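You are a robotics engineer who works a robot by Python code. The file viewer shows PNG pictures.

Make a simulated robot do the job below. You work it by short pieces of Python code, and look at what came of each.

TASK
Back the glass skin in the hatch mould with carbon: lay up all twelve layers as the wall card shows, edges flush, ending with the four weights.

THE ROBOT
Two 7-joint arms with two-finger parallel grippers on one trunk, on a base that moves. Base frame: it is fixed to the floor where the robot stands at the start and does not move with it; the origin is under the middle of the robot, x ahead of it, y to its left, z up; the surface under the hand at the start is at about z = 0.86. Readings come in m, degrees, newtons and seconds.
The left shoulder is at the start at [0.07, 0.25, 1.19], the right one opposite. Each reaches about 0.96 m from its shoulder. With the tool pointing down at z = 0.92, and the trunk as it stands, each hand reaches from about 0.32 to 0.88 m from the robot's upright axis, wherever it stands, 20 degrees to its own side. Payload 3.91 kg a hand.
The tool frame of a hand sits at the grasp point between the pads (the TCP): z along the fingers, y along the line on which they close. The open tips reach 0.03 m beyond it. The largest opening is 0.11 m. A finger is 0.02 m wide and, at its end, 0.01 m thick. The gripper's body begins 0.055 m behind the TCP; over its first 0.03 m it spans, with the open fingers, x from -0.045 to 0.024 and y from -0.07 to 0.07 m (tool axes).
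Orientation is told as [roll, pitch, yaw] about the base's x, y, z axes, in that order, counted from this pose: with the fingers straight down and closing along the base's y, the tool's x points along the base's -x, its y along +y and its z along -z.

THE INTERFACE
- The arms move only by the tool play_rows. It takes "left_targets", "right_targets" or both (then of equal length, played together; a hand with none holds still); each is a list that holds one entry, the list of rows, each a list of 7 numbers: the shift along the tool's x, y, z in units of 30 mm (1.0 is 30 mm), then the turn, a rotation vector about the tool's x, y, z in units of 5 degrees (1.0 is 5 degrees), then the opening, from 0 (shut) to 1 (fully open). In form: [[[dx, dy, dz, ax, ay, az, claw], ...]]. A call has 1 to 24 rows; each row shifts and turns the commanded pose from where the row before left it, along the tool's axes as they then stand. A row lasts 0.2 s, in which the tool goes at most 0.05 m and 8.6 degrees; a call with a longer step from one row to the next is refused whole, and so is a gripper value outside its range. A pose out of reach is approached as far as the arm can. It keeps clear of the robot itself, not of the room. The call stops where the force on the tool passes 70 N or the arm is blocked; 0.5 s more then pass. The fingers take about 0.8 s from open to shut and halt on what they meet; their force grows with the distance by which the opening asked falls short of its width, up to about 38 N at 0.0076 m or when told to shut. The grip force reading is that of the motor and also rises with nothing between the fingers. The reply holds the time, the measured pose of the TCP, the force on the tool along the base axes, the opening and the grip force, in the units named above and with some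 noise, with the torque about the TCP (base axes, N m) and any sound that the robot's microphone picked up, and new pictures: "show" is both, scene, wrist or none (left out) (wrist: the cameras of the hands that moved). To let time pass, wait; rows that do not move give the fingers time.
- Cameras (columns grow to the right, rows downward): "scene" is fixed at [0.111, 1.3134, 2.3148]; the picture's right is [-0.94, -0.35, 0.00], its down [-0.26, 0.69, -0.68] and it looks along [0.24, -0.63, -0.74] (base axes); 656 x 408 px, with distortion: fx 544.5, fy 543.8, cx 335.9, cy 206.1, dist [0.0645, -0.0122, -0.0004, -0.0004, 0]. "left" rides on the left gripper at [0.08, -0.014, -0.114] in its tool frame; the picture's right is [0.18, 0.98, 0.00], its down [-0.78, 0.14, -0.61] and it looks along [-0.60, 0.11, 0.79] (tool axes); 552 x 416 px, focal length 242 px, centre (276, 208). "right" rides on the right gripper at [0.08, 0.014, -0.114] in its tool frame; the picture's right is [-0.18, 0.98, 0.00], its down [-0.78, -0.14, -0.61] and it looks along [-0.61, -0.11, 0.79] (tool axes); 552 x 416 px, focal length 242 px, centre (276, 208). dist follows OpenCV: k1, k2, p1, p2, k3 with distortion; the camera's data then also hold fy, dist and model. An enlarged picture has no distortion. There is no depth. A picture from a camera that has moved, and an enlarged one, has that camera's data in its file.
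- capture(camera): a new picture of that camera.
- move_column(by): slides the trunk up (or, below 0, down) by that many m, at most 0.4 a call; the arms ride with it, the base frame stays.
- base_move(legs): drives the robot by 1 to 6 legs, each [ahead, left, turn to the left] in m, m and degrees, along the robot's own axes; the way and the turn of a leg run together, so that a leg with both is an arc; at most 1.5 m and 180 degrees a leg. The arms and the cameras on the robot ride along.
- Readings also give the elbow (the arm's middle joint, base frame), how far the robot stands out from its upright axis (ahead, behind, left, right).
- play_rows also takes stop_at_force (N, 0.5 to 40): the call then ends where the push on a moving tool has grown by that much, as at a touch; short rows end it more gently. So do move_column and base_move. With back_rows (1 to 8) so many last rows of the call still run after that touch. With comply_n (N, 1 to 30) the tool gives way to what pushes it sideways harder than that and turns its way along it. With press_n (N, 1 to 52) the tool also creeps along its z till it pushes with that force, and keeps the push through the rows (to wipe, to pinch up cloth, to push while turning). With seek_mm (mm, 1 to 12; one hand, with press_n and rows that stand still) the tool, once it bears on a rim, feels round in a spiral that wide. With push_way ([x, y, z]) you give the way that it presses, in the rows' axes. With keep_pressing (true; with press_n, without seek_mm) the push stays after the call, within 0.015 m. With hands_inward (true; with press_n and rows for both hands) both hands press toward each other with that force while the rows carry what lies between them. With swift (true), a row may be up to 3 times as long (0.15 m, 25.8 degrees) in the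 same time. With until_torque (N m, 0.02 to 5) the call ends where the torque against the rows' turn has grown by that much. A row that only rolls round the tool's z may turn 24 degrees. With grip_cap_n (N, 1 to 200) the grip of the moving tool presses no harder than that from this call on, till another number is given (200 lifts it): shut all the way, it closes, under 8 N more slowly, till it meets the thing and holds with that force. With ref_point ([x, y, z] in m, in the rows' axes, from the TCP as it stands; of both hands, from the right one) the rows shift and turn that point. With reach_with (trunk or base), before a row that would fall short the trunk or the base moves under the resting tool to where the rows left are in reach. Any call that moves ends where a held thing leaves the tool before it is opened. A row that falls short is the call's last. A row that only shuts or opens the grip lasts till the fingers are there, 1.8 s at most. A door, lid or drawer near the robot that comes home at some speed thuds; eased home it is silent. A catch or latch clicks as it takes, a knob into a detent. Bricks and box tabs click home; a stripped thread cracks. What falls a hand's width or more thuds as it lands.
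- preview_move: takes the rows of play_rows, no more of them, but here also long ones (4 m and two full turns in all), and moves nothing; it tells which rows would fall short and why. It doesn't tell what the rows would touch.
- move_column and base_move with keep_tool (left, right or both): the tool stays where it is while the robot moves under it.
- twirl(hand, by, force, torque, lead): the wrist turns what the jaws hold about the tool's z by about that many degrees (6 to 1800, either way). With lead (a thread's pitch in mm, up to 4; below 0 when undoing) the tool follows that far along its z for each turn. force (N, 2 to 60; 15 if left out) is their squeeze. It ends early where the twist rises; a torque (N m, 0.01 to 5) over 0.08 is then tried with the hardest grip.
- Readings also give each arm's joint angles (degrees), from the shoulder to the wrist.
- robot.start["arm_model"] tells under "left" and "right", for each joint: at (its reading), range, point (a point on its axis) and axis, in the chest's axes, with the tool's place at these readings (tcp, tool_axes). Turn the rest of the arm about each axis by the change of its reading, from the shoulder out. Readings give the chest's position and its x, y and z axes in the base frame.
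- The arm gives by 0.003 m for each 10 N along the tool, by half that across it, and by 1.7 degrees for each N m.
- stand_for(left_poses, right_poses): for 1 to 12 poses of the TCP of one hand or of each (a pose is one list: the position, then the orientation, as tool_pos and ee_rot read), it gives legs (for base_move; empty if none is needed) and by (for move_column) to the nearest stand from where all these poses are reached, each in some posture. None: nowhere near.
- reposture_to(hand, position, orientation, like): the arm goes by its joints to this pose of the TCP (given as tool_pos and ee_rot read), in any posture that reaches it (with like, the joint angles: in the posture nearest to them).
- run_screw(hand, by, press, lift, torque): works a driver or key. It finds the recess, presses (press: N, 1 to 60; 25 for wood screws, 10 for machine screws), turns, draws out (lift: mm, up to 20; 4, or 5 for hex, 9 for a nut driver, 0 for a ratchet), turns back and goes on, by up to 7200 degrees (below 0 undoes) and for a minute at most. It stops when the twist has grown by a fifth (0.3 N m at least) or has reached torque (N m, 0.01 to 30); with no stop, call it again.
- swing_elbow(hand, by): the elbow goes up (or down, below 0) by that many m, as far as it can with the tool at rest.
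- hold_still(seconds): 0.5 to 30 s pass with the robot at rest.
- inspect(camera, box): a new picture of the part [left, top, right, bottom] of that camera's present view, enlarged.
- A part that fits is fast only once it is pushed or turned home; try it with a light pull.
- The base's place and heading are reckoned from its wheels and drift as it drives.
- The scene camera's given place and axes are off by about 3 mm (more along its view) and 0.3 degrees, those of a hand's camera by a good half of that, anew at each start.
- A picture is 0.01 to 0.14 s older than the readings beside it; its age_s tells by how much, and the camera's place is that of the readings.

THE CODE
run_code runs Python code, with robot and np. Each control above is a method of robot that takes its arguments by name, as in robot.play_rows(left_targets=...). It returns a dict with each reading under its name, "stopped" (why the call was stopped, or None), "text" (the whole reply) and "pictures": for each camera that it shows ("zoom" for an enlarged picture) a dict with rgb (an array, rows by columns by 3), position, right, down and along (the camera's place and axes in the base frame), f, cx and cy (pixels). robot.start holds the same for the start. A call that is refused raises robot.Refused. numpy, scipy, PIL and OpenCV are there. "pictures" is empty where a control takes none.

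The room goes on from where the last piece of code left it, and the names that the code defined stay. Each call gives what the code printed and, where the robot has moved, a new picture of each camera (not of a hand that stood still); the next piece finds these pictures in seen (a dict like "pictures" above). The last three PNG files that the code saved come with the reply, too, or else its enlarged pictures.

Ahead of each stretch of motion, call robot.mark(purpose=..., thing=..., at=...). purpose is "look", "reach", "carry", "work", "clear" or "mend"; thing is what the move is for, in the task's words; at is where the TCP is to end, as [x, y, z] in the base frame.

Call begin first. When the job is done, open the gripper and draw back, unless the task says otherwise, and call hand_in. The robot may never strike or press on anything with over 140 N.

Request:
begin()

```text
The code runs in /workdir/runs/start0.
time_s: 0.0
left_tool_pos: [0.4232, 0.4116, 1.2061]
left_ee_rot: [0.0, 0.0, 0.1]
left_ft_force: [0.4, -0.3, -0.3]
left_wrist_torque: [-0.02, 0.0, -0.02]
left_width: 0.1101
left_grasp_force: 0.0
left_joint angles: [-3.5, 118.3, 20.6, 117.2, 122.3, -90.3, 33.5]
left_elbow: [0.1023, 0.5961, 1.3812]
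right_tool_pos: [0.5733, 0.0696, 1.191]
right_ee_rot: [-0.1, 0.0, 0.0]
right_ft_force: [0.5, -1.0, 0.3]
right_wrist_torque: [0.02, 0.06, 0.02]
right_width: 0.11
right_grasp_force: 0.0
right_joint angles: [93.9, 2.9, -65.1, 78.3, 88.6, -115.3, 75.9]
right_elbow: [0.4683, -0.2526, 1.2231]
trunk travel left (down, up): [-0.625, 0.315]
robot x, y, heading: [0.0, 0.0019, 0.1]
stands out: [0.622, 0.29, 0.688, 0.328]
chest position: [0.0045, 0.0018, 1.19]
chest axes: [[1.0, 0.0, -0.0034], [0.0, 1.0, -0.0018], [0.0034, 0.0018, 1.0]]
at 0 s; pictures: scene, right, left
```

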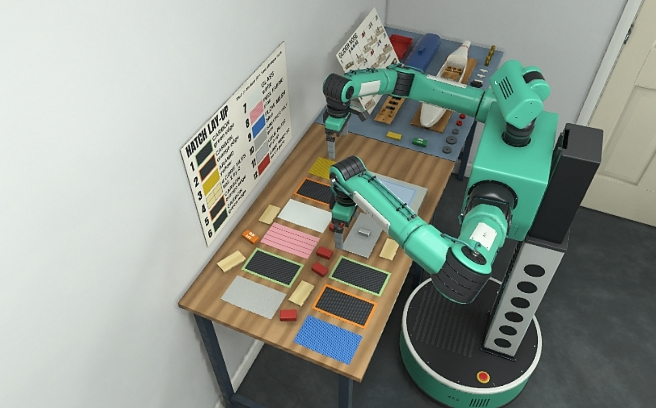

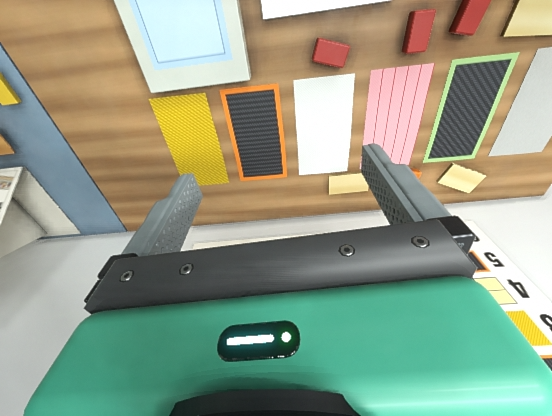

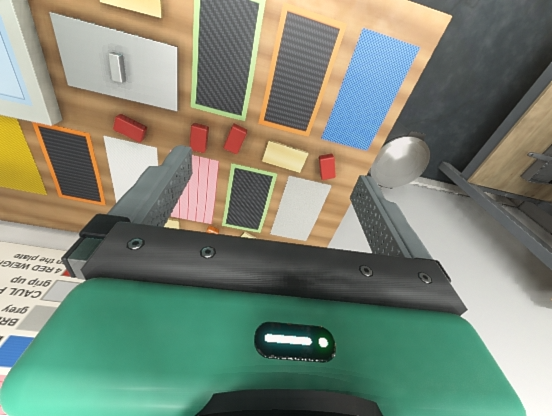

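```python
import json
from PIL import Image
print(robot.start.keys())
print(robot.start['arm_model'])
for k,v in robot.start['pictures'].items():
    print(k,{a:b for a,b in v.items() if a!='rgb'})
r=robot.inspect(camera='scene',box=[170,30,310,250])
print(r['text'])
z=r['pictures']['zoom']
print({a:b for a,b in z.items() if a!='rgb'}, z['rgb'].shape)
Image.fromarray(z['rgb']).save('card.png')
r=robot.inspect(camera='scene',box=[200,140,440,380])
z=r['pictures']['zoom']
Image.fromarray(z['rgb']).save('bench.png')
```

```text
dict_keys(['stopped', 'text', 'time_s', 'left_tool_pos', 'left_ee_rot', 'left_ft_force', 'left_wrist_torque', 'left_width', 'left_grasp_force', 'left_joint angles', 'left_elbow', 'right_tool_pos', 'right_ee_rot', 'right_ft_force', 'right_wrist_torque', 'right_width', 'right_grasp_force', 'right_joint angles', 'right_elbow', 'trunk travel left (down, up)', 'robot x, y, heading', 'stands out', 'chest position', 'chest axes', 'pictures', 'arm_model'])
{'left': {'at': [-3.53, 118.31, 20.59, 117.23, 122.27, -90.31, 33.5], 'range': [[-66.0, 170.0], [-23.0, 147.0], [-147.0, 147.0], [2.0, 144.0], [-164.0, 164.0], [-115.0, 115.0], [-172.0, 172.0]], 'point': [[0.0659, 0.1723, 0.0009], [0.0659, 0.2479, 0.001], [0.0692, 0.3534, 0.058], [0.096, 0.5963, 0.1961], [0.204, 0.5452, 0.2079], [0.4139, 0.4065, 0.2102], [0.4143, 0.4067, 0.1552]], 'axis': [[0.0, -1.0, -0.0018], [0.9983, 0.0001, -0.0581], [-0.0276, -0.8795, -0.475], [0.3031, 0.4455, -0.8424], [-0.8344, 0.5511, -0.0088], [-0.551, -0.8345, -0.0058], [-0.0061, -0.003, 1.0]], 'slides': [False, False, False, False, False, False, False], 'tcp': [0.4151, 0.4071, 0.0202], 'tool_axes': [[-1.0, -0.001, -0.0061], [-0.001, 1.0, 0.003], [0.0061, 0.003, -1.0]]}, 'right': {'at': [93.86, 2.88, -65.07, 78.32, 88.58, -115.28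, 75.95], 'range': [[-66.0, 170.0], [-23.0, 147.0], [-147.0, 147.0], [2.0, 144.0], [-164.0, 164.0], [-115.0, 115.0], [-172.0, 172.0]], 'point': [[0.0659, -0.1765, 0.0002], [0.0659, -0.2521, 0.0001], [0.1855, -0.2582, 0.0086], [0.4647, -0.2542, 0.0368], [0.5099, -0.1551, 0.0875], [0.5645, 0.0653, 0.1959], [0.5648, 0.0654, 0.1409]], 'axis': [[0.0, -1.0, -0.0018], [0.0708, 0.0018, -0.9975], [0.9962, -0.0504, 0.0706], [-0.0853, -0.4225, 0.9023], [0.217, 0.876, 0.4307], [0.97, -0.2429, 0.0054], [0.0062, 0.0026, -1.0]], 'slides': [False, False, False, False, False, False, False], 'tcp': [0.5657, 0.0657, 0.0059], 'tool_axes': [[-1.0, 0.0001, -0.0062], [0.0001, 1.0, 0.0026], [0.0062, 0.0026, -1.0]]}}
scene {'position': array([0.111 , 1.3134, 2.3148]), 'right': array([-0.9359, -0.3523,  0.    ]), 'down': array([-0.259 ,  0.6881, -0.6778]), 'along': array([ 0.2388, -0.6343, -0.7353]), 'f': 544.5, 'cx': 335.9, 'cy': 206.1, 'fy': 543.8, 'dist': array([ 0.0645, -0.0122, -0.0004, -0.0004,  0.    ]), 'model': 'radial', 'age_s': 0.084}
right {'position': array([0.4948, 0.085 , 1.3047]), 'right': array([ 0.1783,  0.984 , -0.0016]), 'down': array([ 0.7758, -0.1396,  0.6155]), 'along': array([ 0.6054, -0.1111, -0.7882]), 'f': 241.7, 'cx': 276.0, 'cy': 208.0, 'age_s': 0.097}
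left {'position': array([0.3449, 0.3957, 1.3185]), 'right': array([-0.1789,  0.9838, -0.001 ]), 'down': array([0.7752, 0.1416, 0.6155]), 'along': array([ 0.6057,  0.1094, -0.788 ]), 'f': 241.7, 'cx': 276.0, 'cy': 208.0, 'age_s': 0.095}
1.88 times; it has an f, cx and cy of its own
{'position': array([0.111 , 1.3134, 2.3148]), 'right': array([-0.9359, -0.3523,  0.    ]), 'down': array([-0.259 ,  0.6881, -0.6778]), 'along': array([ 0.2388, -0.6343, -0.7353]), 'f': 1023.1, 'cx': 506.9, 'cy': 328.9, 'age_s': 0.084} (412, 656, 3)
at 0 s; pictures: card.png, bench.png
```

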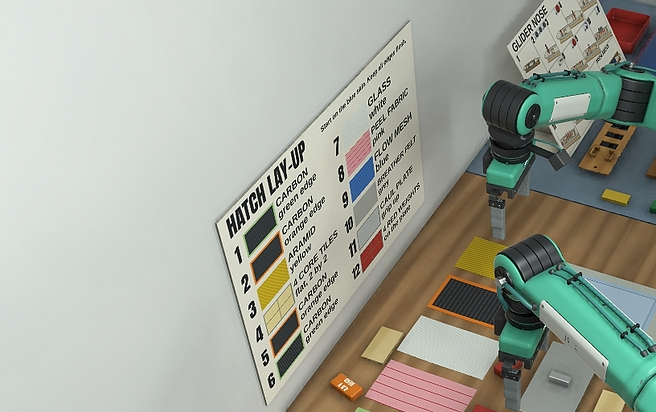

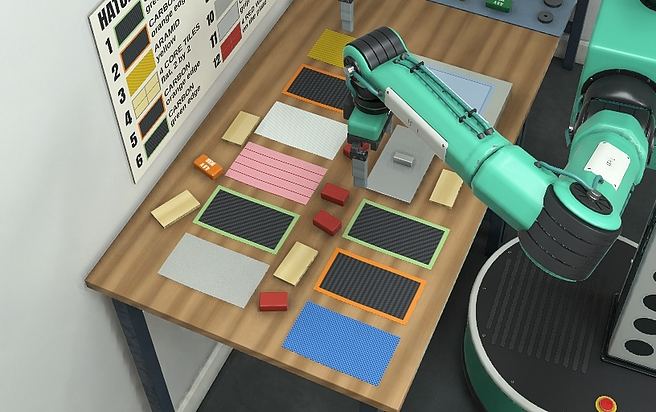

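```python
def zoom(cam,box,name=None,scale=1):
    r=robot.inspect(camera=cam,box=box)
    z=r['pictures']['zoom']
    if name:
        im=Image.fromarray(z['rgb'])
        if scale!=1: im=im.resize((int(im.width*scale),int(im.height*scale)),Image.LANCZOS)
        im.save(name)
    return z
z1=zoom('scene',[175,110,285,190],'a.png',2)
z2=zoom('scene',[205,35,315,125],'b.png',2)
z3=zoom('scene',[175,165,285,250],'c.png',2)
```

```text
at 0 s; pictures: a.png, b.png, c.png
```

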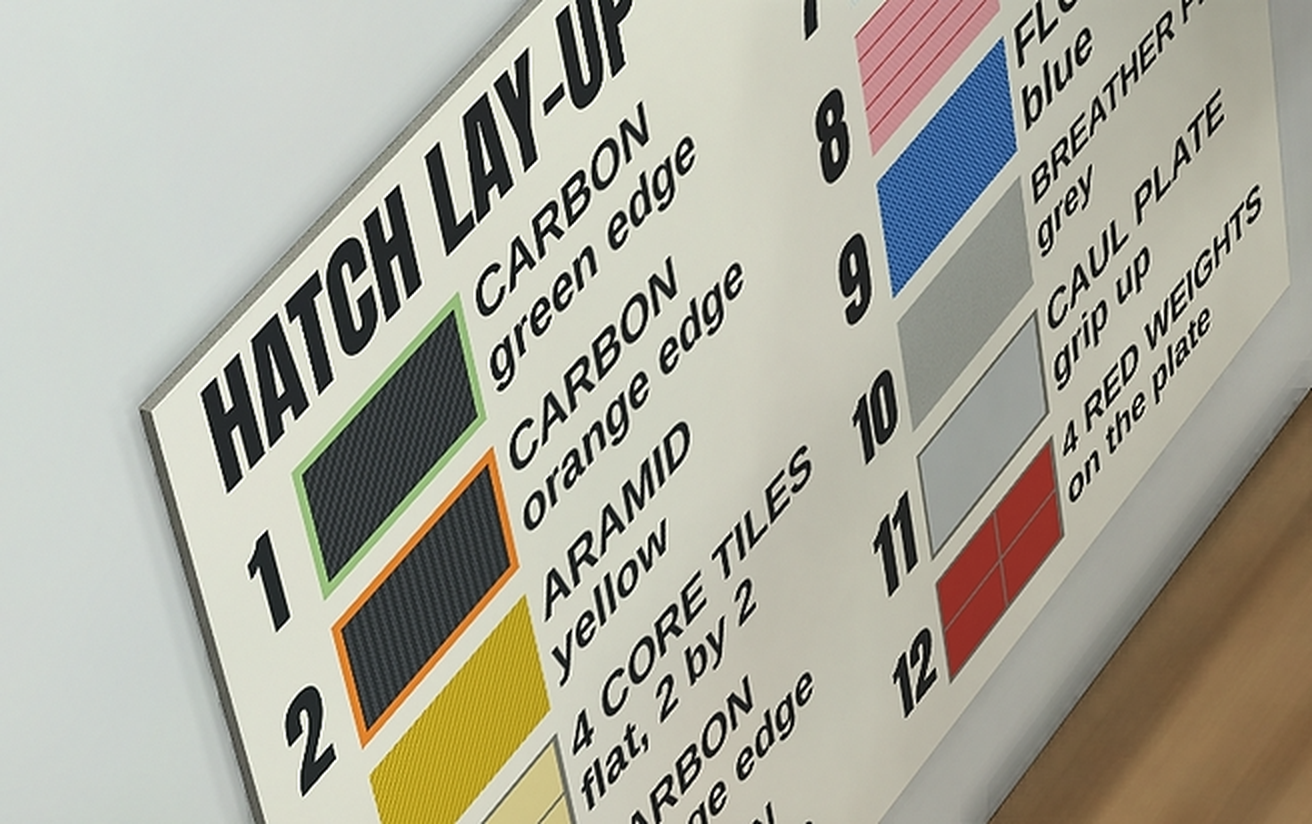

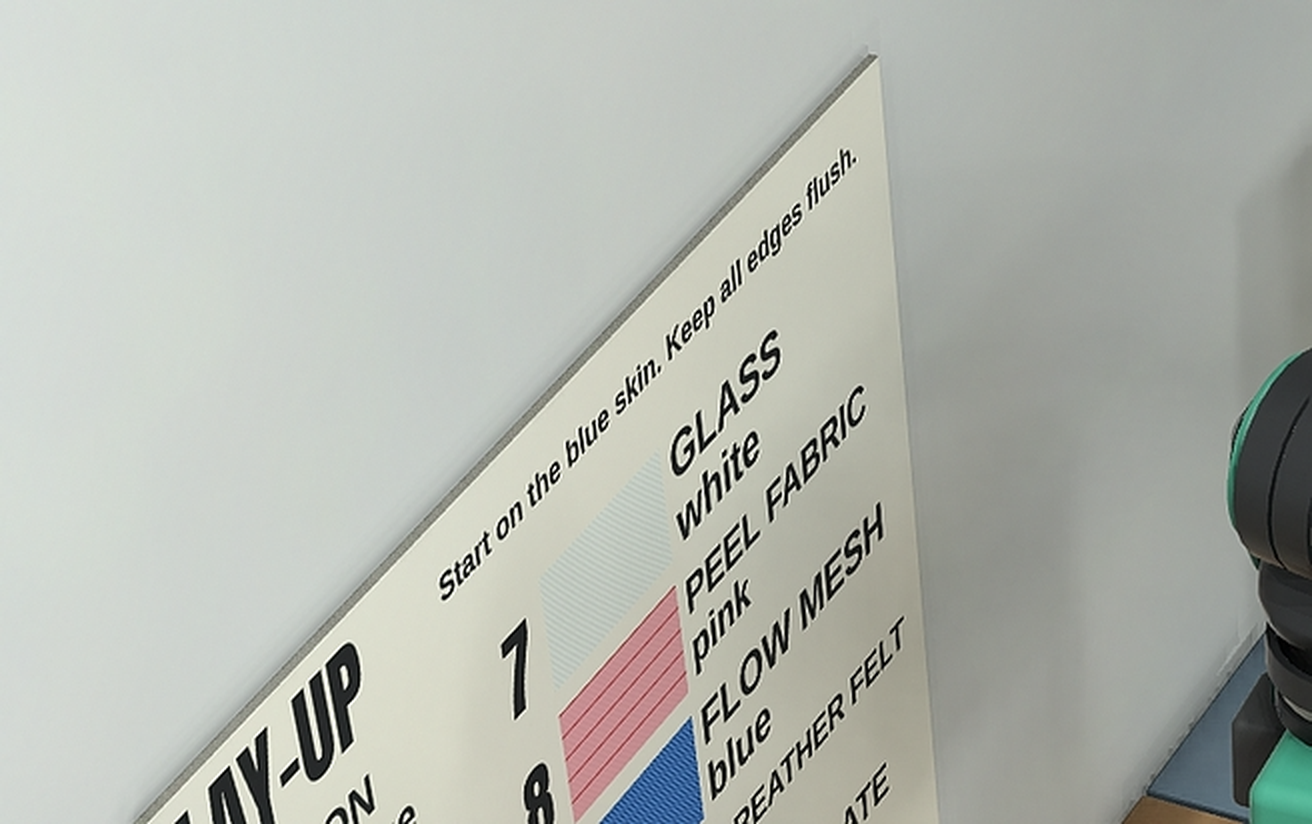

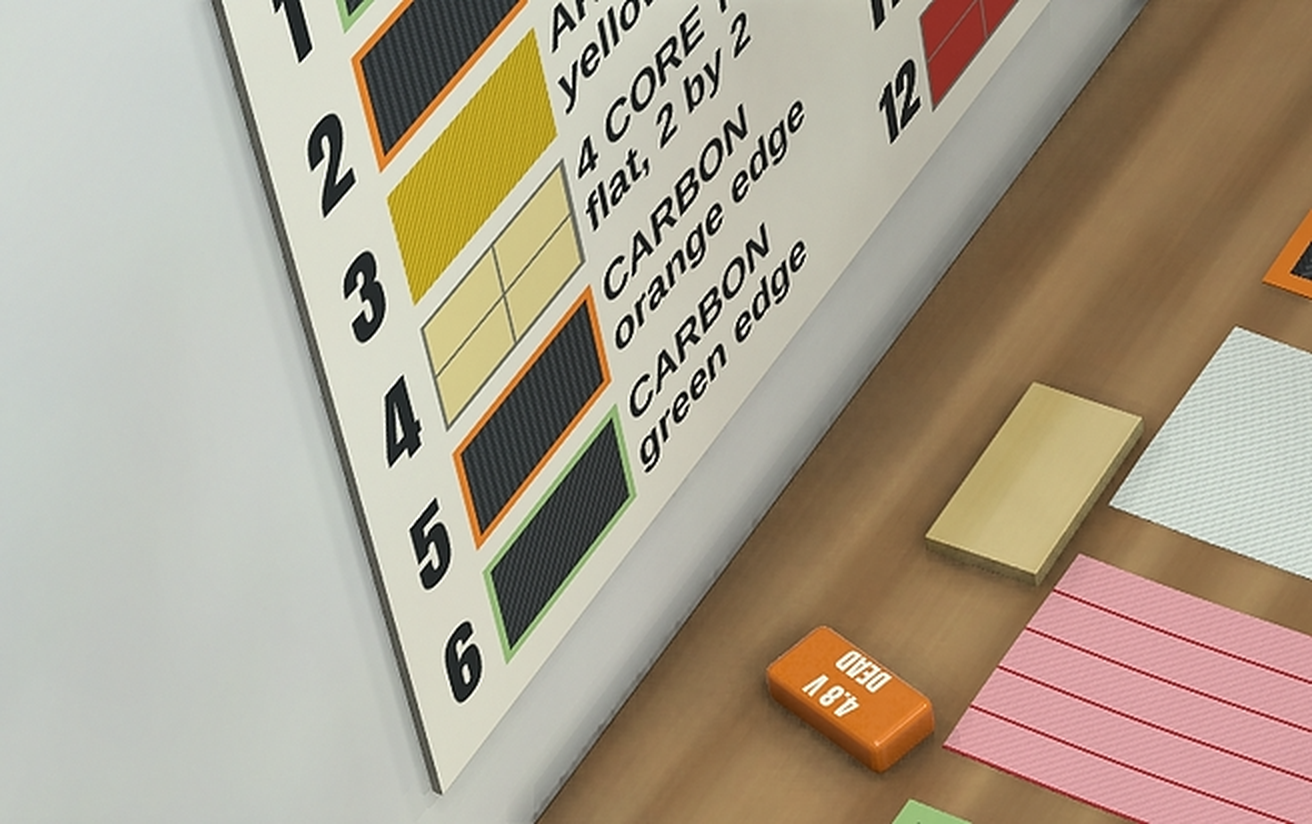

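```python
z1=zoom('scene',[210,230,320,320],'a.png',2)
z2=zoom('scene',[290,240,400,370],'b.png',2)
z3=zoom('scene',[320,165,440,265],'c.png',2)
```

```text
at 0 s; pictures: a.png, b.png, c.png
```

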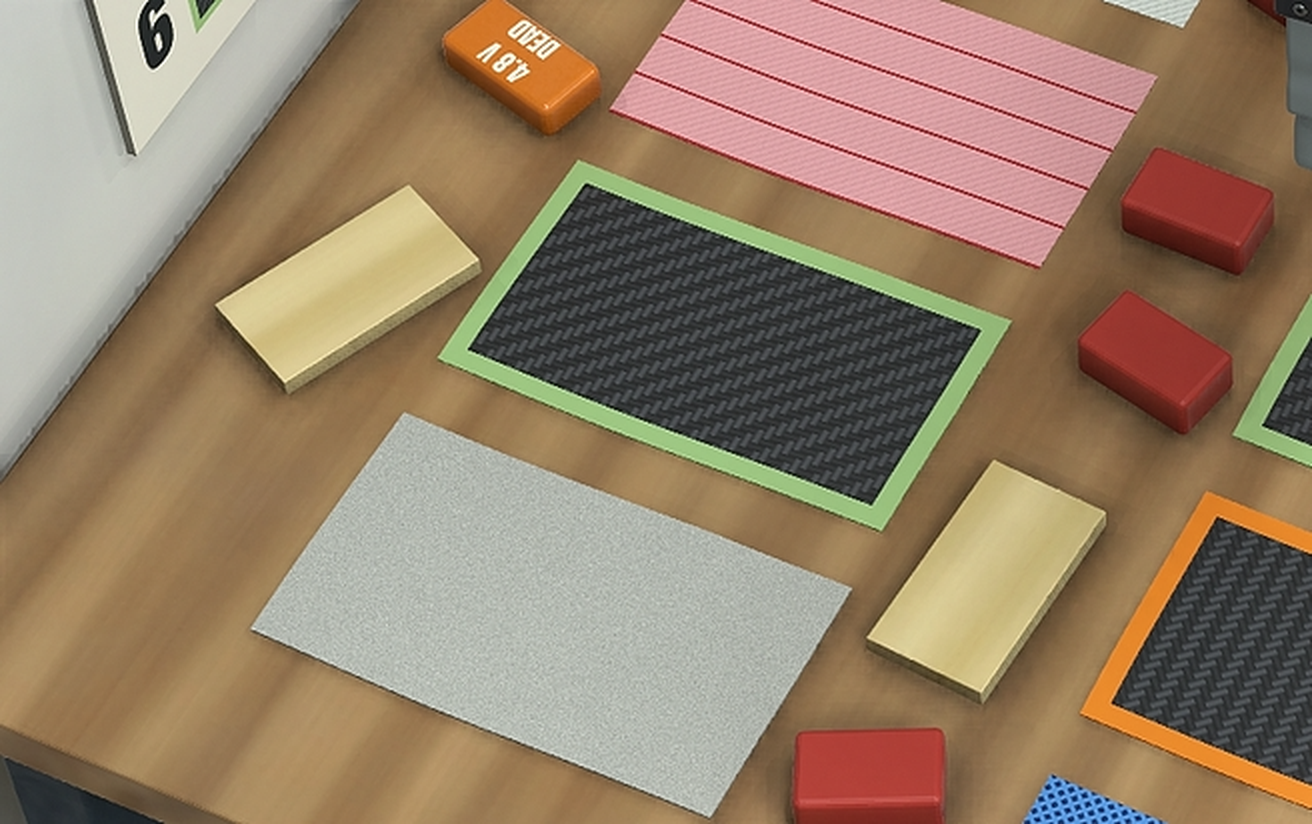

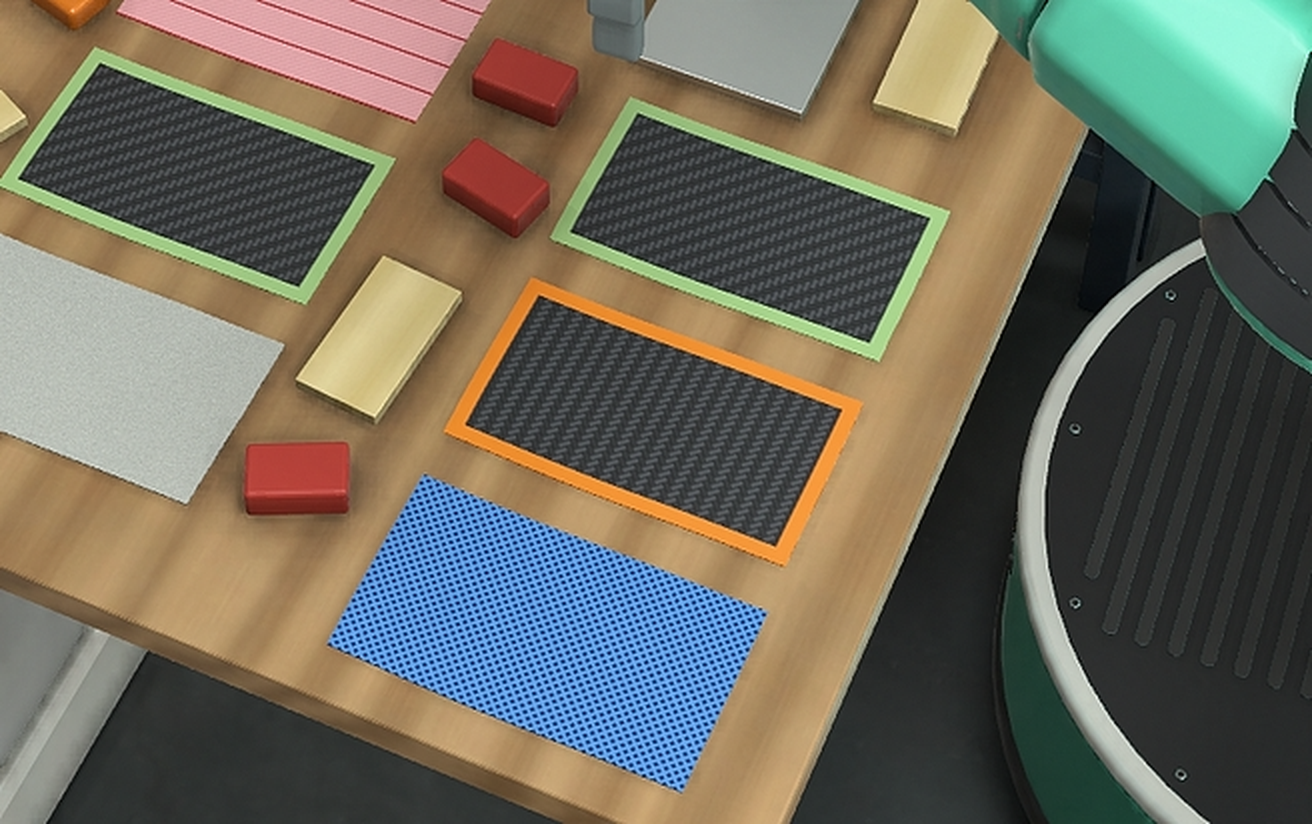

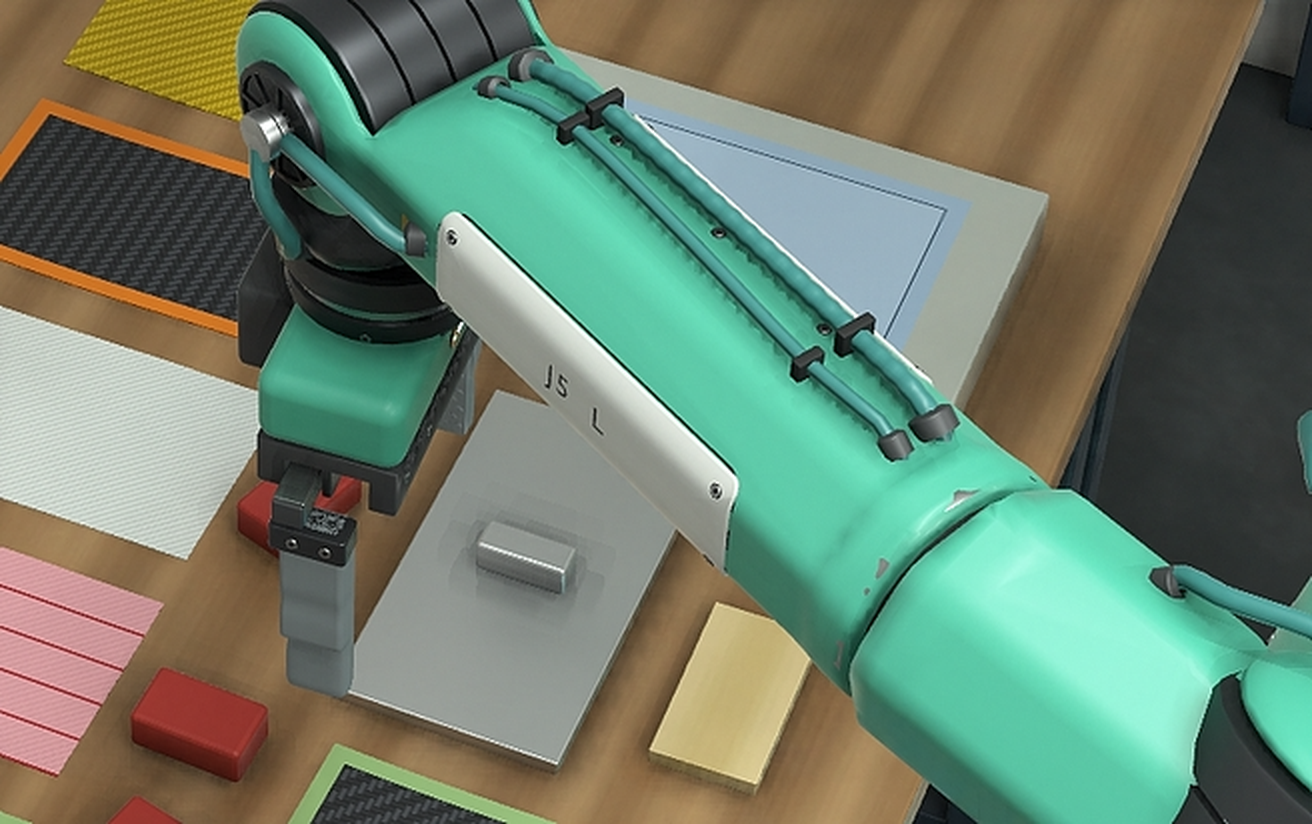

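```python
z1=zoom('right',[100,0,300,190],'a.png',2)
z2=zoom('left',[0,0,200,150],'b.png',2)
z3=zoom('left',[180,0,440,200],'c.png',2)
```

```text
at 0 s; pictures: a.png, b.png, c.png
```

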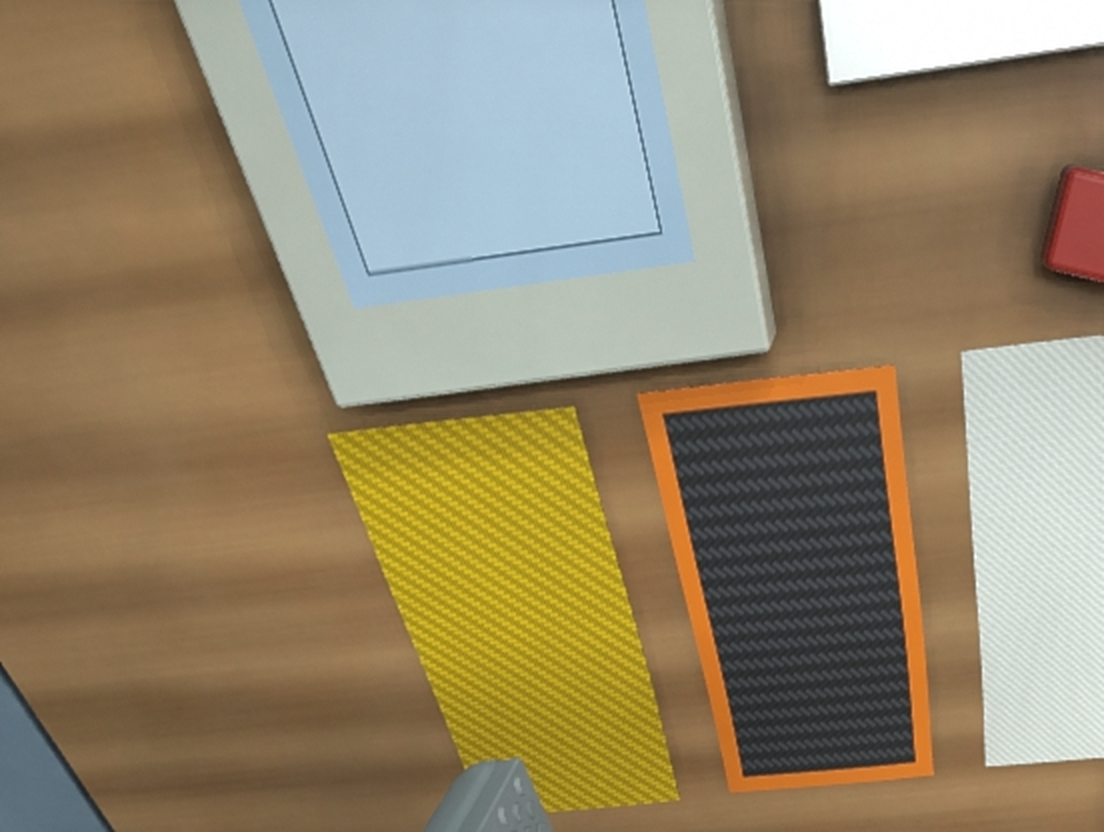

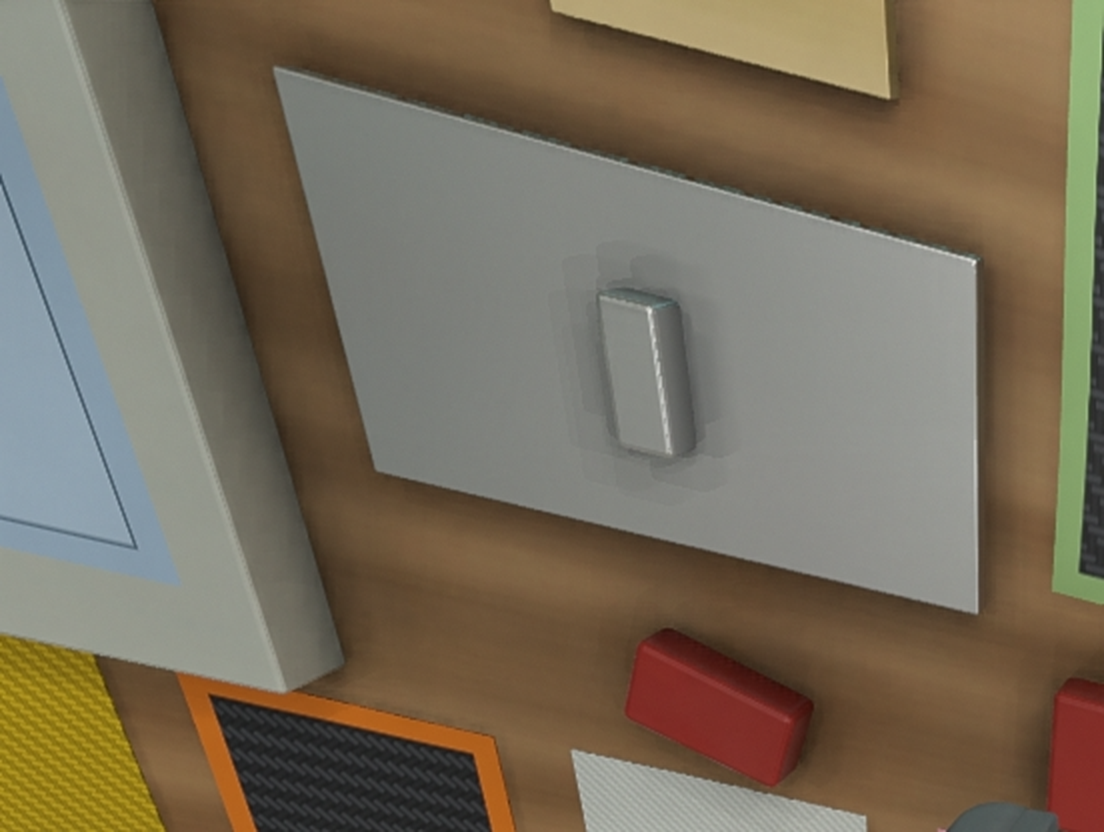

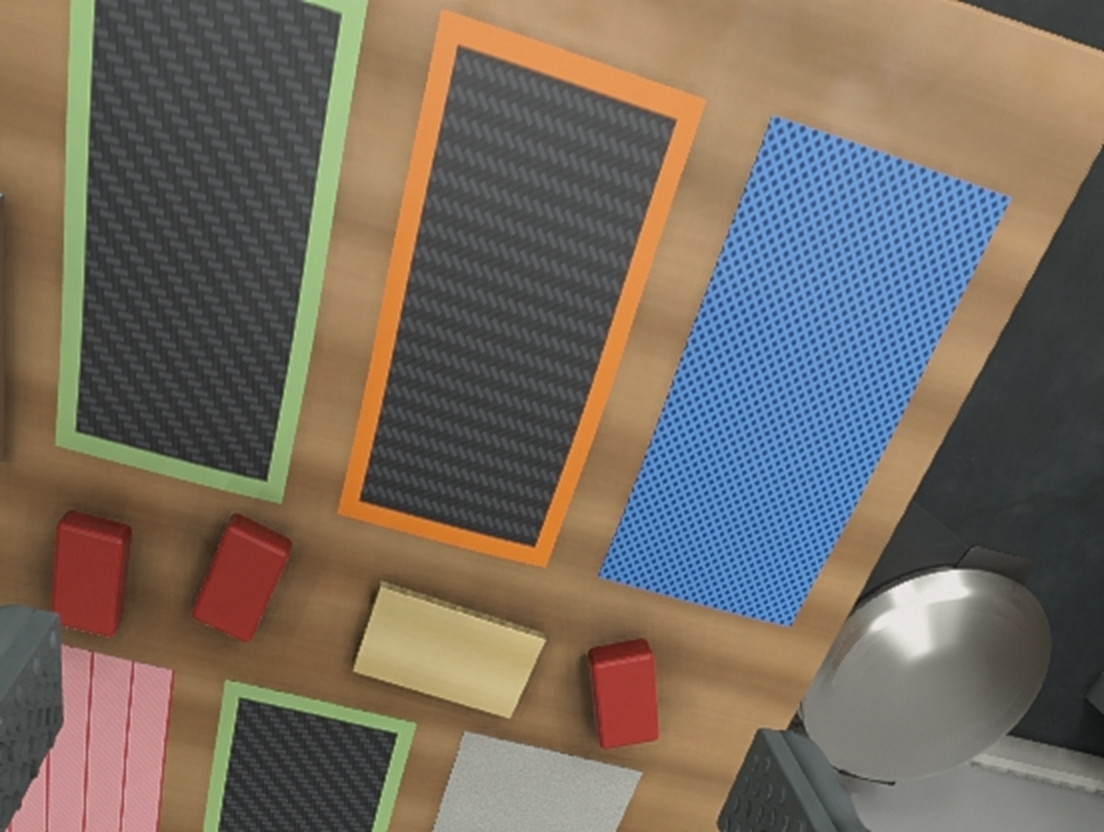

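```python
import cv2
from scipy.spatial.transform import Rotation as Rot
np.set_printoptions(precision=4,suppress=True,linewidth=160)
def proj(c,P):
    P=np.asarray(P,float)
    d=P-c['position']
    x=d@c['right'];y=d@c['down'];z=d@c['along']
    x=x/z;y=y/z
    if 'dist' in c and c['dist'] is not None:
        k1,k2,p1,p2,k3=c['dist'];r2=x*x+y*y;g=1+k1*r2+k2*r2*r2+k3*r2**3
        x,y=x*g+2*p1*x*y+p2*(r2+2*x*x), y*g+p1*(r2+2*y*y)+2*p2*x*y
    return np.stack([c['f']*x+c['cx'],c.get('fy',c['f'])*y+c['cy']],-1),z
def ray(c,uv):
    u,v=uv
    x=(u-c['cx'])/c['f'];y=(v-c['cy'])/c.get('fy',c['f'])
    if 'dist' in c:
        x,y=cv2.undistortPoints(np.array([[[x,y]]],float),np.eye(3),np.array(c['dist'],float))[0,0]
    d=c['along']+x*c['right']+y*c['down']
    return d/np.linalg.norm(d)
def hit(c,uv,z):
    d=ray(c,uv);t=(z-c['position'][2])/d[2]
    return c['position']+t*d
def ortho(cs,x0,x1,y0,y1,z,res=0.001,off=-0.5):
    # picture: up=+x, left=+y
    if isinstance(cs,dict): cs=[cs]
    xs=np.arange(x1-res/2,x0,-res);ys=np.arange(y1-res/2,y0,-res)
    Y,X=np.meshgrid(ys,xs)
    P=np.stack([X,Y,np.full_like(X,z)],-1)
    out=np.zeros(X.shape+(3,),np.uint8);best=np.full(X.shape,0.0)
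    for c in cs:
        uv,zz=proj(c,P)
        h,w=c['rgb'].shape[:2]
        u=uv[...,0]+off;v=uv[...,1]+off
        m=np.minimum(np.minimum(u,w-1-u),np.minimum(v,h-1-v))
        m=np.where(zz>0,m,-1)
        im=cv2.remap(np.ascontiguousarray(c['rgb']),u.astype(np.float32),v.astype(np.float32),cv2.INTER_CUBIC)
        s=m>best
        out[s]=im[s];best[s]=m[s]
    return out
def grid(im,x0,x1,y0,y1,res,step=0.05,col=(255,255,255)):
    im=im.copy()
    for x in np.arange(np.ceil(x0/step)*step,x1,step):
        r=int(round((x1-x)/res)); 
        cv2.line(im,(0,r),(14,r),col,1); cv2.putText(im,'%.2f'%x,(16,r+4),cv2.FONT_HERSHEY_SIMPLEX,0.4,col,1)
        for y in np.arange(np.ceil(y0/step)*step,y1,step):
            cv2.drawMarker(im,(int(round((y1-y)/res)),r),col,cv2.MARKER_CROSS,5,1)
    for y in np.arange(np.ceil(y0/step)*step,y1,step):
        c=int(round((y1-y)/res)); cv2.putText(im,'%.2f'%y,(c-14,12),cv2.FONT_HERSHEY_SIMPLEX,0.4,col,1)
    return im
def tiles(cam,box,w,h):
    out=[]
    l,t,r_,b=box
    nx=max(1,int(np.ceil((r_-l)/(w*0.9))));ny=max(1,int(np.ceil((b-t)/(h*0.9))))
    for i in range(nx):
        for j in range(ny):
            x=l+(r_-l-w)*(i/(nx-1) if nx>1 else 0.5);y=t+(b-t-h)*(j/(ny-1) if ny>1 else 0.5)
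            out.append(zoom(cam,[int(x),int(y),int(x+w),int(y+h)]))
    return out
S0=tiles('scene',[175,125,460,385],110,68)
L0=tiles('left',[0,0,552,260],138,104)
R0=tiles('right',[0,0,552,260],138,104)
B=(0.25,1.0,-0.35,0.9)
for n,cs in (('a',S0),('b',L0),('c',R0)):
    Image.fromarray(grid(ortho(cs,*B,0.86),*B,0.001)).save(n+'.png')
```

```text
at 0 s; pictures: a.png, b.png, c.png
```

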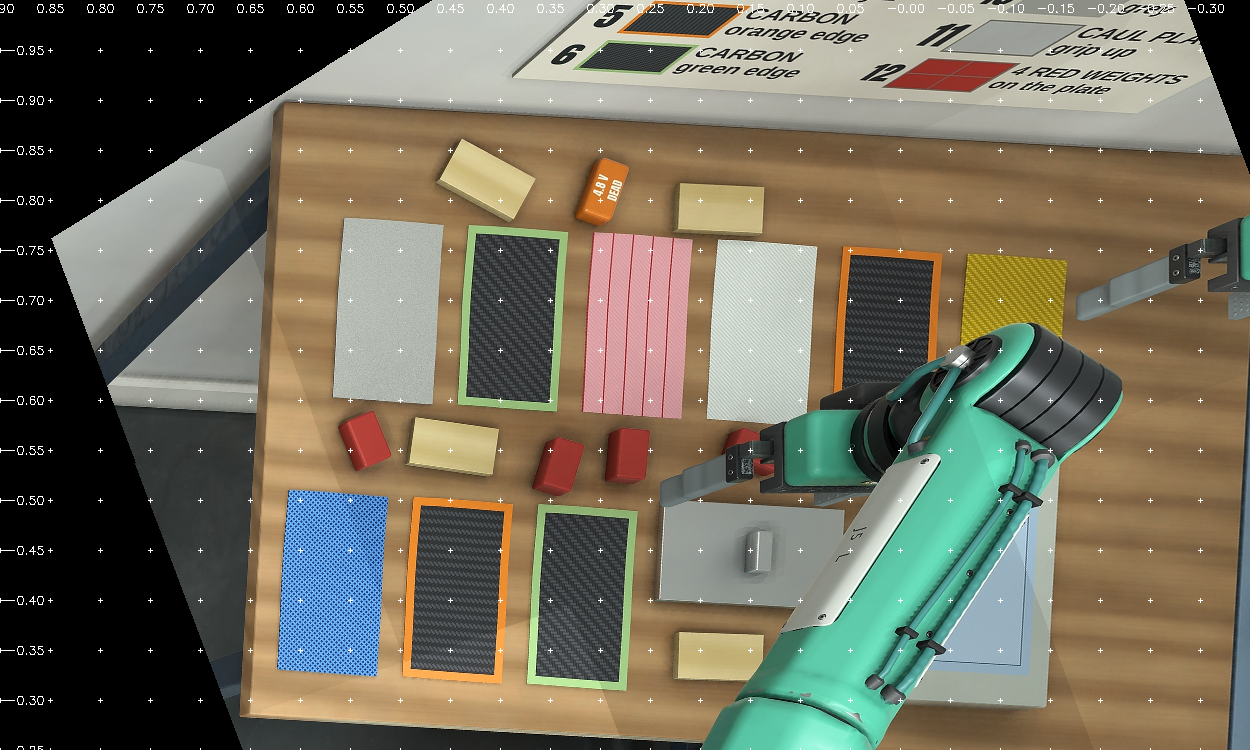

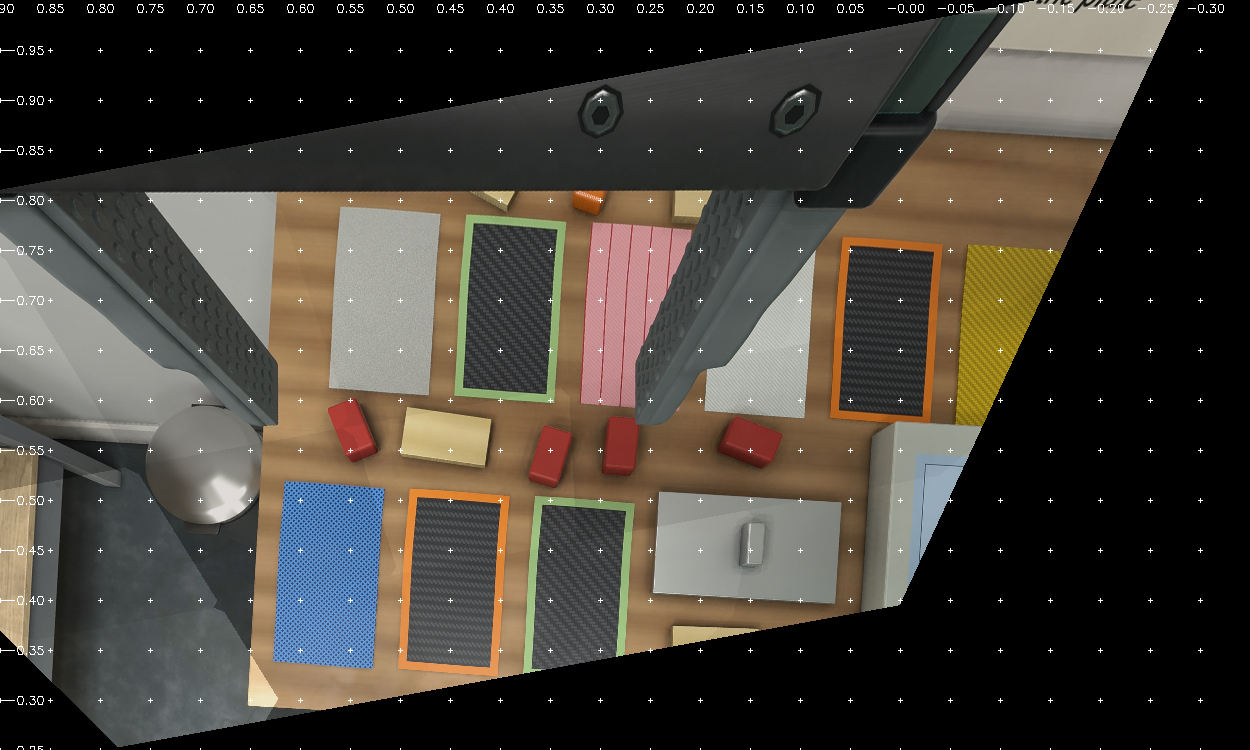

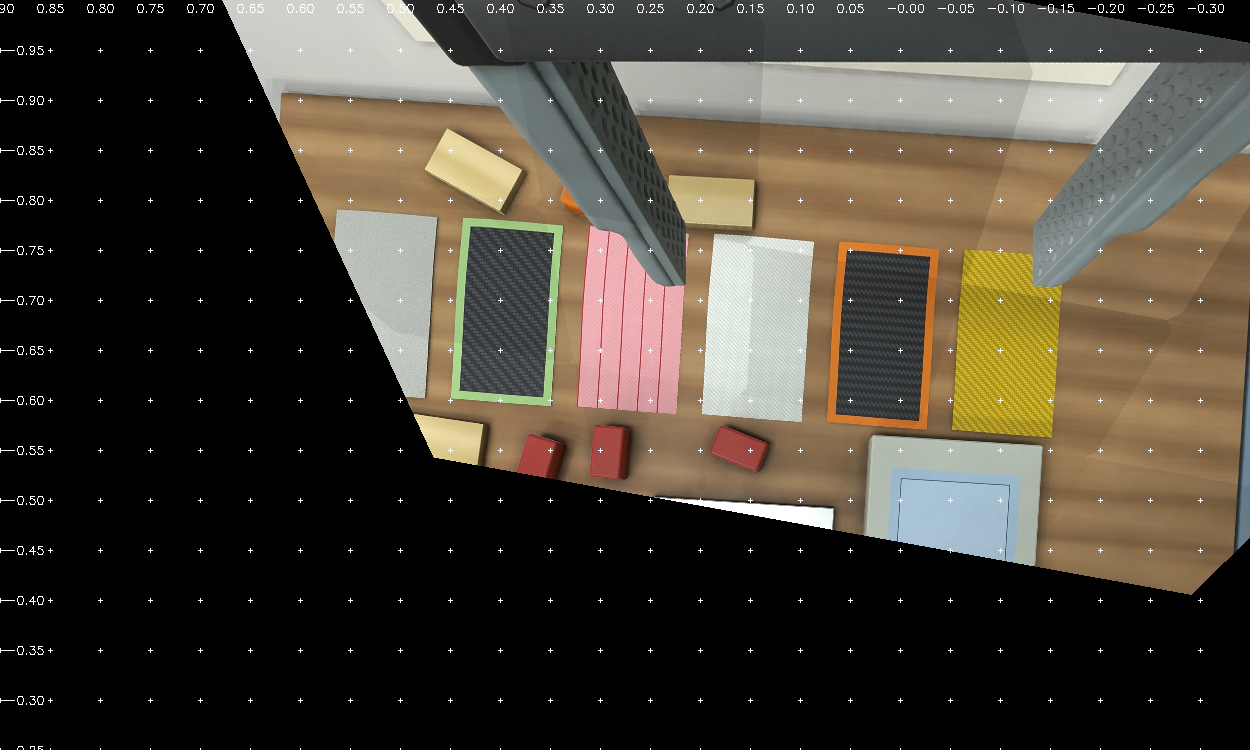

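```python
from scipy.ndimage import map_coordinates, gaussian_filter1d
from scipy.optimize import least_squares
def rect(cx,cy,yaw,L=0.18,W=0.10):
    c,s=np.cos(np.radians(yaw)),np.sin(np.radians(yaw))
    q=np.array([[L/2,W/2],[L/2,-W/2],[-L/2,-W/2],[-L/2,W/2]])
    return q@np.array([[c,s],[-s,c]])+[cx,cy]
def sample(cs,P):
    if isinstance(cs,dict): cs=[cs]
    # one picture per profile (first axis)
    out=np.zeros(P.shape[:-1]+(3,));best=np.zeros(P.shape[0])
    for c in cs:
        uv,zz=proj(c,P);h,w=c['rgb'].shape[:2]
        u=uv[...,0]-0.5;v=uv[...,1]-0.5
        m=np.minimum(np.minimum(u,w-1-u),np.minimum(v,h-1-v));m=np.where(zz>0,m,-1).min(1)
        s=m>best
        if s.any():
            im=cv2.remap(c['rgb'].astype(np.float32),u.astype(np.float32),v.astype(np.float32),cv2.INTER_LINEAR)
            out[s]=im[s];best[s]=m[s]
    return out,best>0
def edgepts(cs,a,b,z,rng=0.005,n=30,mode='grad',lo=0.08,hi=0.92,sm=3):
    a=np.array(a);b=np.array(b);t=(b-a)/np.linalg.norm(b-a);nn=np.array([-t[1],t[0]])
    s=np.linspace(lo,hi,n);d=np.arange(-rng,rng+1e-9,0.0002)
    base=a+s[:,None]*(b-a)
    ims=[]
    for k in (-0.0015,-0.0005,0.0005,0.0015):
        Q=base[:,None,:]+d[None,:,None]*nn+k*t
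        im,ok=sample(cs,np.concatenate([Q,np.full(Q.shape[:2]+(1,),z)],-1));ims.append(im)
    im=np.mean(ims,0)
    if mode=='grad': g=np.linalg.norm(gaussian_filter1d(im,sm,axis=1,order=1),axis=-1)
    else: g=gaussian_filter1d(im.mean(-1),sm,axis=1,order=2)
    i=g[:,2:-2].argmax(1)+2
    pts=base+d[i][:,None]*nn
    return pts[ok],g.max(1)[ok]
def fitline(p,tol=0.0006):
    best=None
    rs=np.random.RandomState(0)
    for _ in range(200):
        i,j=rs.choice(len(p),2,replace=False);t=p[j]-p[i]
        if np.linalg.norm(t)<1e-6: continue
        t/=np.linalg.norm(t);e=np.abs((p-p[i])@[-t[1],t[0]]);k=e<tol
        if best is None or k.sum()>best.sum(): best=k
    q=p[best];m=q.mean(0);t=np.linalg.svd(q-m)[2][0]
    return m,t,best.mean()
def isect(l1,l2):
    s=np.linalg.solve(np.stack([l1[1],-l2[1]],1),l2[0]-l1[0]);return l1[0]+s[0]*l1[1]
def fitquad(cs,C,z,rng=0.005,mode='grad',it=2):
    C=np.array(C,float)
    for k in range(it):
        ls=[fitline(edgepts(cs,C[i],C[(i+1)%4],z,rng if k==0 else 0.0025,mode=mode)[0]) for i in range(4)]
        C=np.array([isect(ls[i-1],ls[i]) for i in range(4)])
    return C,[round(l[2],2) for l in ls]
def qpose(C):
    u=(C[0]-C[3]+C[1]-C[2])/2;v=(C[0]-C[1]+C[3]-C[2])/2
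    yaw=np.degrees(np.arctan2(u[1],u[0]))
    yaw2=np.degrees(np.arctan2(-v[0],v[1]))
    return np.array([*C.mean(0),yaw,yaw2,np.linalg.norm(u),np.linalg.norm(v)])
def px2(u,v): return [1.0-v*0.001,0.9-u*0.001]
obs0={'S':{'felt':[(344,218),(444,225),(433,404),(333,397)],'greenF':[(469,225),(568,232),(557,411),(458,404)],'peel':[(594,233),(693,240),(682,418),(583,412)],'glass':[(718,240),(817,247),(806,425),(707,419)],
 'mesh':[(288,490),(388,497),(377,676),(277,669)],'orangeN':[(414,497),(513,504),(502,683),(403,676)],'greenN':[(538,504),(638,511),(627,691),(527,684)]},
 'L':{'felt':[(340,207),(441,213),(429,395),(329,388)],'greenF':[(466,214),(566,221),(554,403),(454,395)],'orangeF':[(842,237),(942,244),(930,424),(830,417)],'mesh':[(284,481),(384,488),(373,668),(273,661)],'orangeN':[(409,489),(509,496),(498,676),(398,668)]},
 'R':{'greenF':[(463,217),(563,225),(551,406),(451,399)],'glass':[(714,234),(814,241),(802,422),(702,414)],'orangeF':[(839,242),(939,249),(927,429),(827,422)],'aramid':[(964,250),(1064,257),(1052,437),(952,430)]}}
CS={'S':S0,'L':L0,'R':R0}
Q0={}
for k in obs0:
    for n,p in obs0[k].items():
        C,q=fitquad(CS[k],[px2(*a) for a in p],0.86,0.004)
        Q0[k,n]=C
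        print(k,n,qpose(C),q)
```

```text
S felt [ 0.6892  0.5122 -3.2769 -4.2531  0.1803  0.1001] [np.float64(1.0), np.float64(1.0), np.float64(1.0), np.float64(0.93)]
S greenF [ 0.6819  0.3877 -3.1652 -4.2422  0.1802  0.1001] [np.float64(1.0), np.float64(1.0), np.float64(1.0), np.float64(0.9)]
S peel [ 0.6746  0.2627 -3.1829 -4.3231  0.1802  0.0988] [np.float64(1.0), np.float64(1.0), np.float64(1.0), np.float64(0.9)]
S glass [ 0.6674  0.1386 -3.2822 -4.3507  0.1803  0.1001] [np.float64(1.0), np.float64(1.0), np.float64(0.8), np.float64(0.93)]
S mesh [ 0.417   0.5675 -3.3682 -4.2534  0.1805  0.0996] [np.float64(1.0), np.float64(1.0), np.float64(1.0), np.float64(0.93)]
S orangeN [ 0.4099  0.4429 -3.2536 -4.2829  0.1802  0.1   ] [np.float64(1.0), np.float64(1.0), np.float64(1.0), np.float64(0.9)]
S greenN [ 0.4028  0.3182 -3.3038 -4.2743  0.1803  0.0999] [np.float64(1.0), np.float64(1.0), np.float64(1.0), np.float64(0.93)]
L felt [ 0.6993  0.516  -3.3326 -4.3848  0.1823  0.1007] [np.float64(1.0), np.float64(1.0), np.float64(1.0), np.float64(0.9)]
L greenF [ 0.6915  0.3904 -3.4386 -4.4206  0.182   0.1007] [np.float64(1.0), np.float64(1.0), np.float64(1.0), np.float64(0.93)]
L orangeF [ 0.6695  0.0142 -3.6136 -3.5181  0.181   0.1007] [np.float64(1.0), np.float64(1.0), np.float64(0.77), np.float64(0.87)]
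L mesh [ 0.4253  0.5719 -3.388  -4.4582  0.1812  0.1001] [np.float64(1.0), np.float64(1.0), np.float64(1.0), np.float64(0.93)]
L orangeN [ 0.4178  0.4468 -3.5148 -4.4692  0.1809  0.1002] [np.float64(1.0), np.float64(1.0), np.float64(1.0), np.float64(0.9)]
R greenF [ 0.6883  0.3937 -3.5618 -4.6159  0.1815  0.1007] [np.float64(1.0), np.float64(1.0), np.float64(1.0), np.float64(0.93)]
R glass [ 0.6723  0.1427 -3.5873 -4.642   0.1813  0.1006] [np.float64(1.0), np.float64(1.0), np.float64(1.0), np.float64(0.9)]
R orangeF [ 0.6645  0.0175 -3.6549 -4.5988  0.1812  0.1004] [np.float64(1.0), np.float64(1.0), np.float64(1.0), np.float64(0.93)]
R aramid [ 0.6567 -0.1076 -3.6407 -4.3211  0.1812  0.1002] [np.float64(0.83), np.float64(0.93), np.float64(1.0), np.float64(0.97)]
at 0 s; pictures: none, as the robot has not moved
```

```python
def adj(c,p):
    # p: shift in camera axes (3), rotvec in camera axes (3)
    M=np.stack([c['right'],c['down'],c['along']],1)
    U,_,Vt=np.linalg.svd(M);M=U@Vt
    M2=M@Rot.from_rotvec(p[3:]).as_matrix()
    d=dict(c);d['position']=c['position']+M@p[:3];d['right'],d['down'],d['along']=M2.T
    return d
base={'S':S0[0],'L':L0[0],'R':R0[0]}
names=sorted({n for k,n in Q0})
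UV={kn:proj(base[kn[0]],np.c_[C,np.full(4,0.86)])[0] for kn,C in Q0.items()}
def shq(p,sh):
    c,s=np.cos(np.radians(p[2])),np.sin(np.radians(p[2]))
    q=np.array([[.09,.05],[.09,-.05],[-.09,-.05],[-.09,.05]]);q[:,0]+=sh*q[:,1]
    return q@np.array([[c,s],[-s,c]])+p[:2]
def res(x):
    r=[];z=x[18]
    for i,k in enumerate('SLR'):
        p=x[6*i:6*i+6];sg=np.array([.003,.003,.005,.004,.004,.004]) if k=='S' else np.array([.0018]*3+[.0028]*3)
        r+=list(p/sg);c=adj(base[k],p)
        for j,n in enumerate(names):
            if (k,n) in UV:
                C=shq(x[20+3*j:23+3*j],x[19])
                H=np.array([hit(c,uv,z)[:2] for uv in UV[k,n]])
                r+=list(((H-C)/0.0004).ravel())
    return np.array(r)
x0=np.r_[np.zeros(18),0.862,0,np.concatenate([qpose([C for (k,m),C in Q0.items() if m==n][0])[:3] for n in names])]
s=least_squares(res,x0,loss='soft_l1',x_scale='jac')
cal={k:s.x[6*i:6*i+6] for i,k in enumerate(['scene','left','right'])}
print(cal,s.x[18:20],np.sqrt(np.mean(s.fun**2)))
SH={n:s.x[20+3*j:23+3*j] for j,n in enumerate(names)}
for n in SH: print(n,SH[n])
cov=np.linalg.inv(s.jac.T@s.jac);print(np.sqrt(np.diag(cov))[18:26])
Sa=[adj(c,cal['scene']) for c in S0];La=[adj(c,cal['left']) for c in L0];Ra=[adj(c,cal['right']) for c in R0]
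B=(0.28,0.60,-0.17,0.27)
for n,cs in (('a',Sa),('b',La),('c',Ra)):
    Image.fromarray(grid(ortho(cs,*B,0.89,0.0004),*B,0.0004)).save(n+'.png')
```

```text
{'scene': array([-0.0063,  0.0027, -0.0009,  0.0015,  0.0012,  0.0015]), 'left': array([ 0.    , -0.0006, -0.0012,  0.0051,  0.001 , -0.0002]), 'right': array([-0.0007,  0.0004,  0.0004,  0.0014,  0.0006, -0.0042])} [0.8623 0.0161] 0.7444979375647419
aramid [ 0.6561 -0.1076 -3.3483]
felt [ 0.6928  0.515  -3.3946]
glass [ 0.6705  0.1414 -3.4284]
greenF [ 0.6852  0.3905 -3.3943]
greenN [ 0.4063  0.3216 -3.4399]
mesh [ 0.4211  0.5708 -3.4692]
orangeF [ 0.6633  0.0169 -3.3552]
orangeN [ 0.4137  0.4463 -3.4579]
peel [ 0.6778  0.2656 -3.4045]
[0.0015 0.0014 0.0017 0.0016 0.1801 0.0016 0.0015 0.1467]
at 0 s; pictures: a.png, b.png, c.png
```

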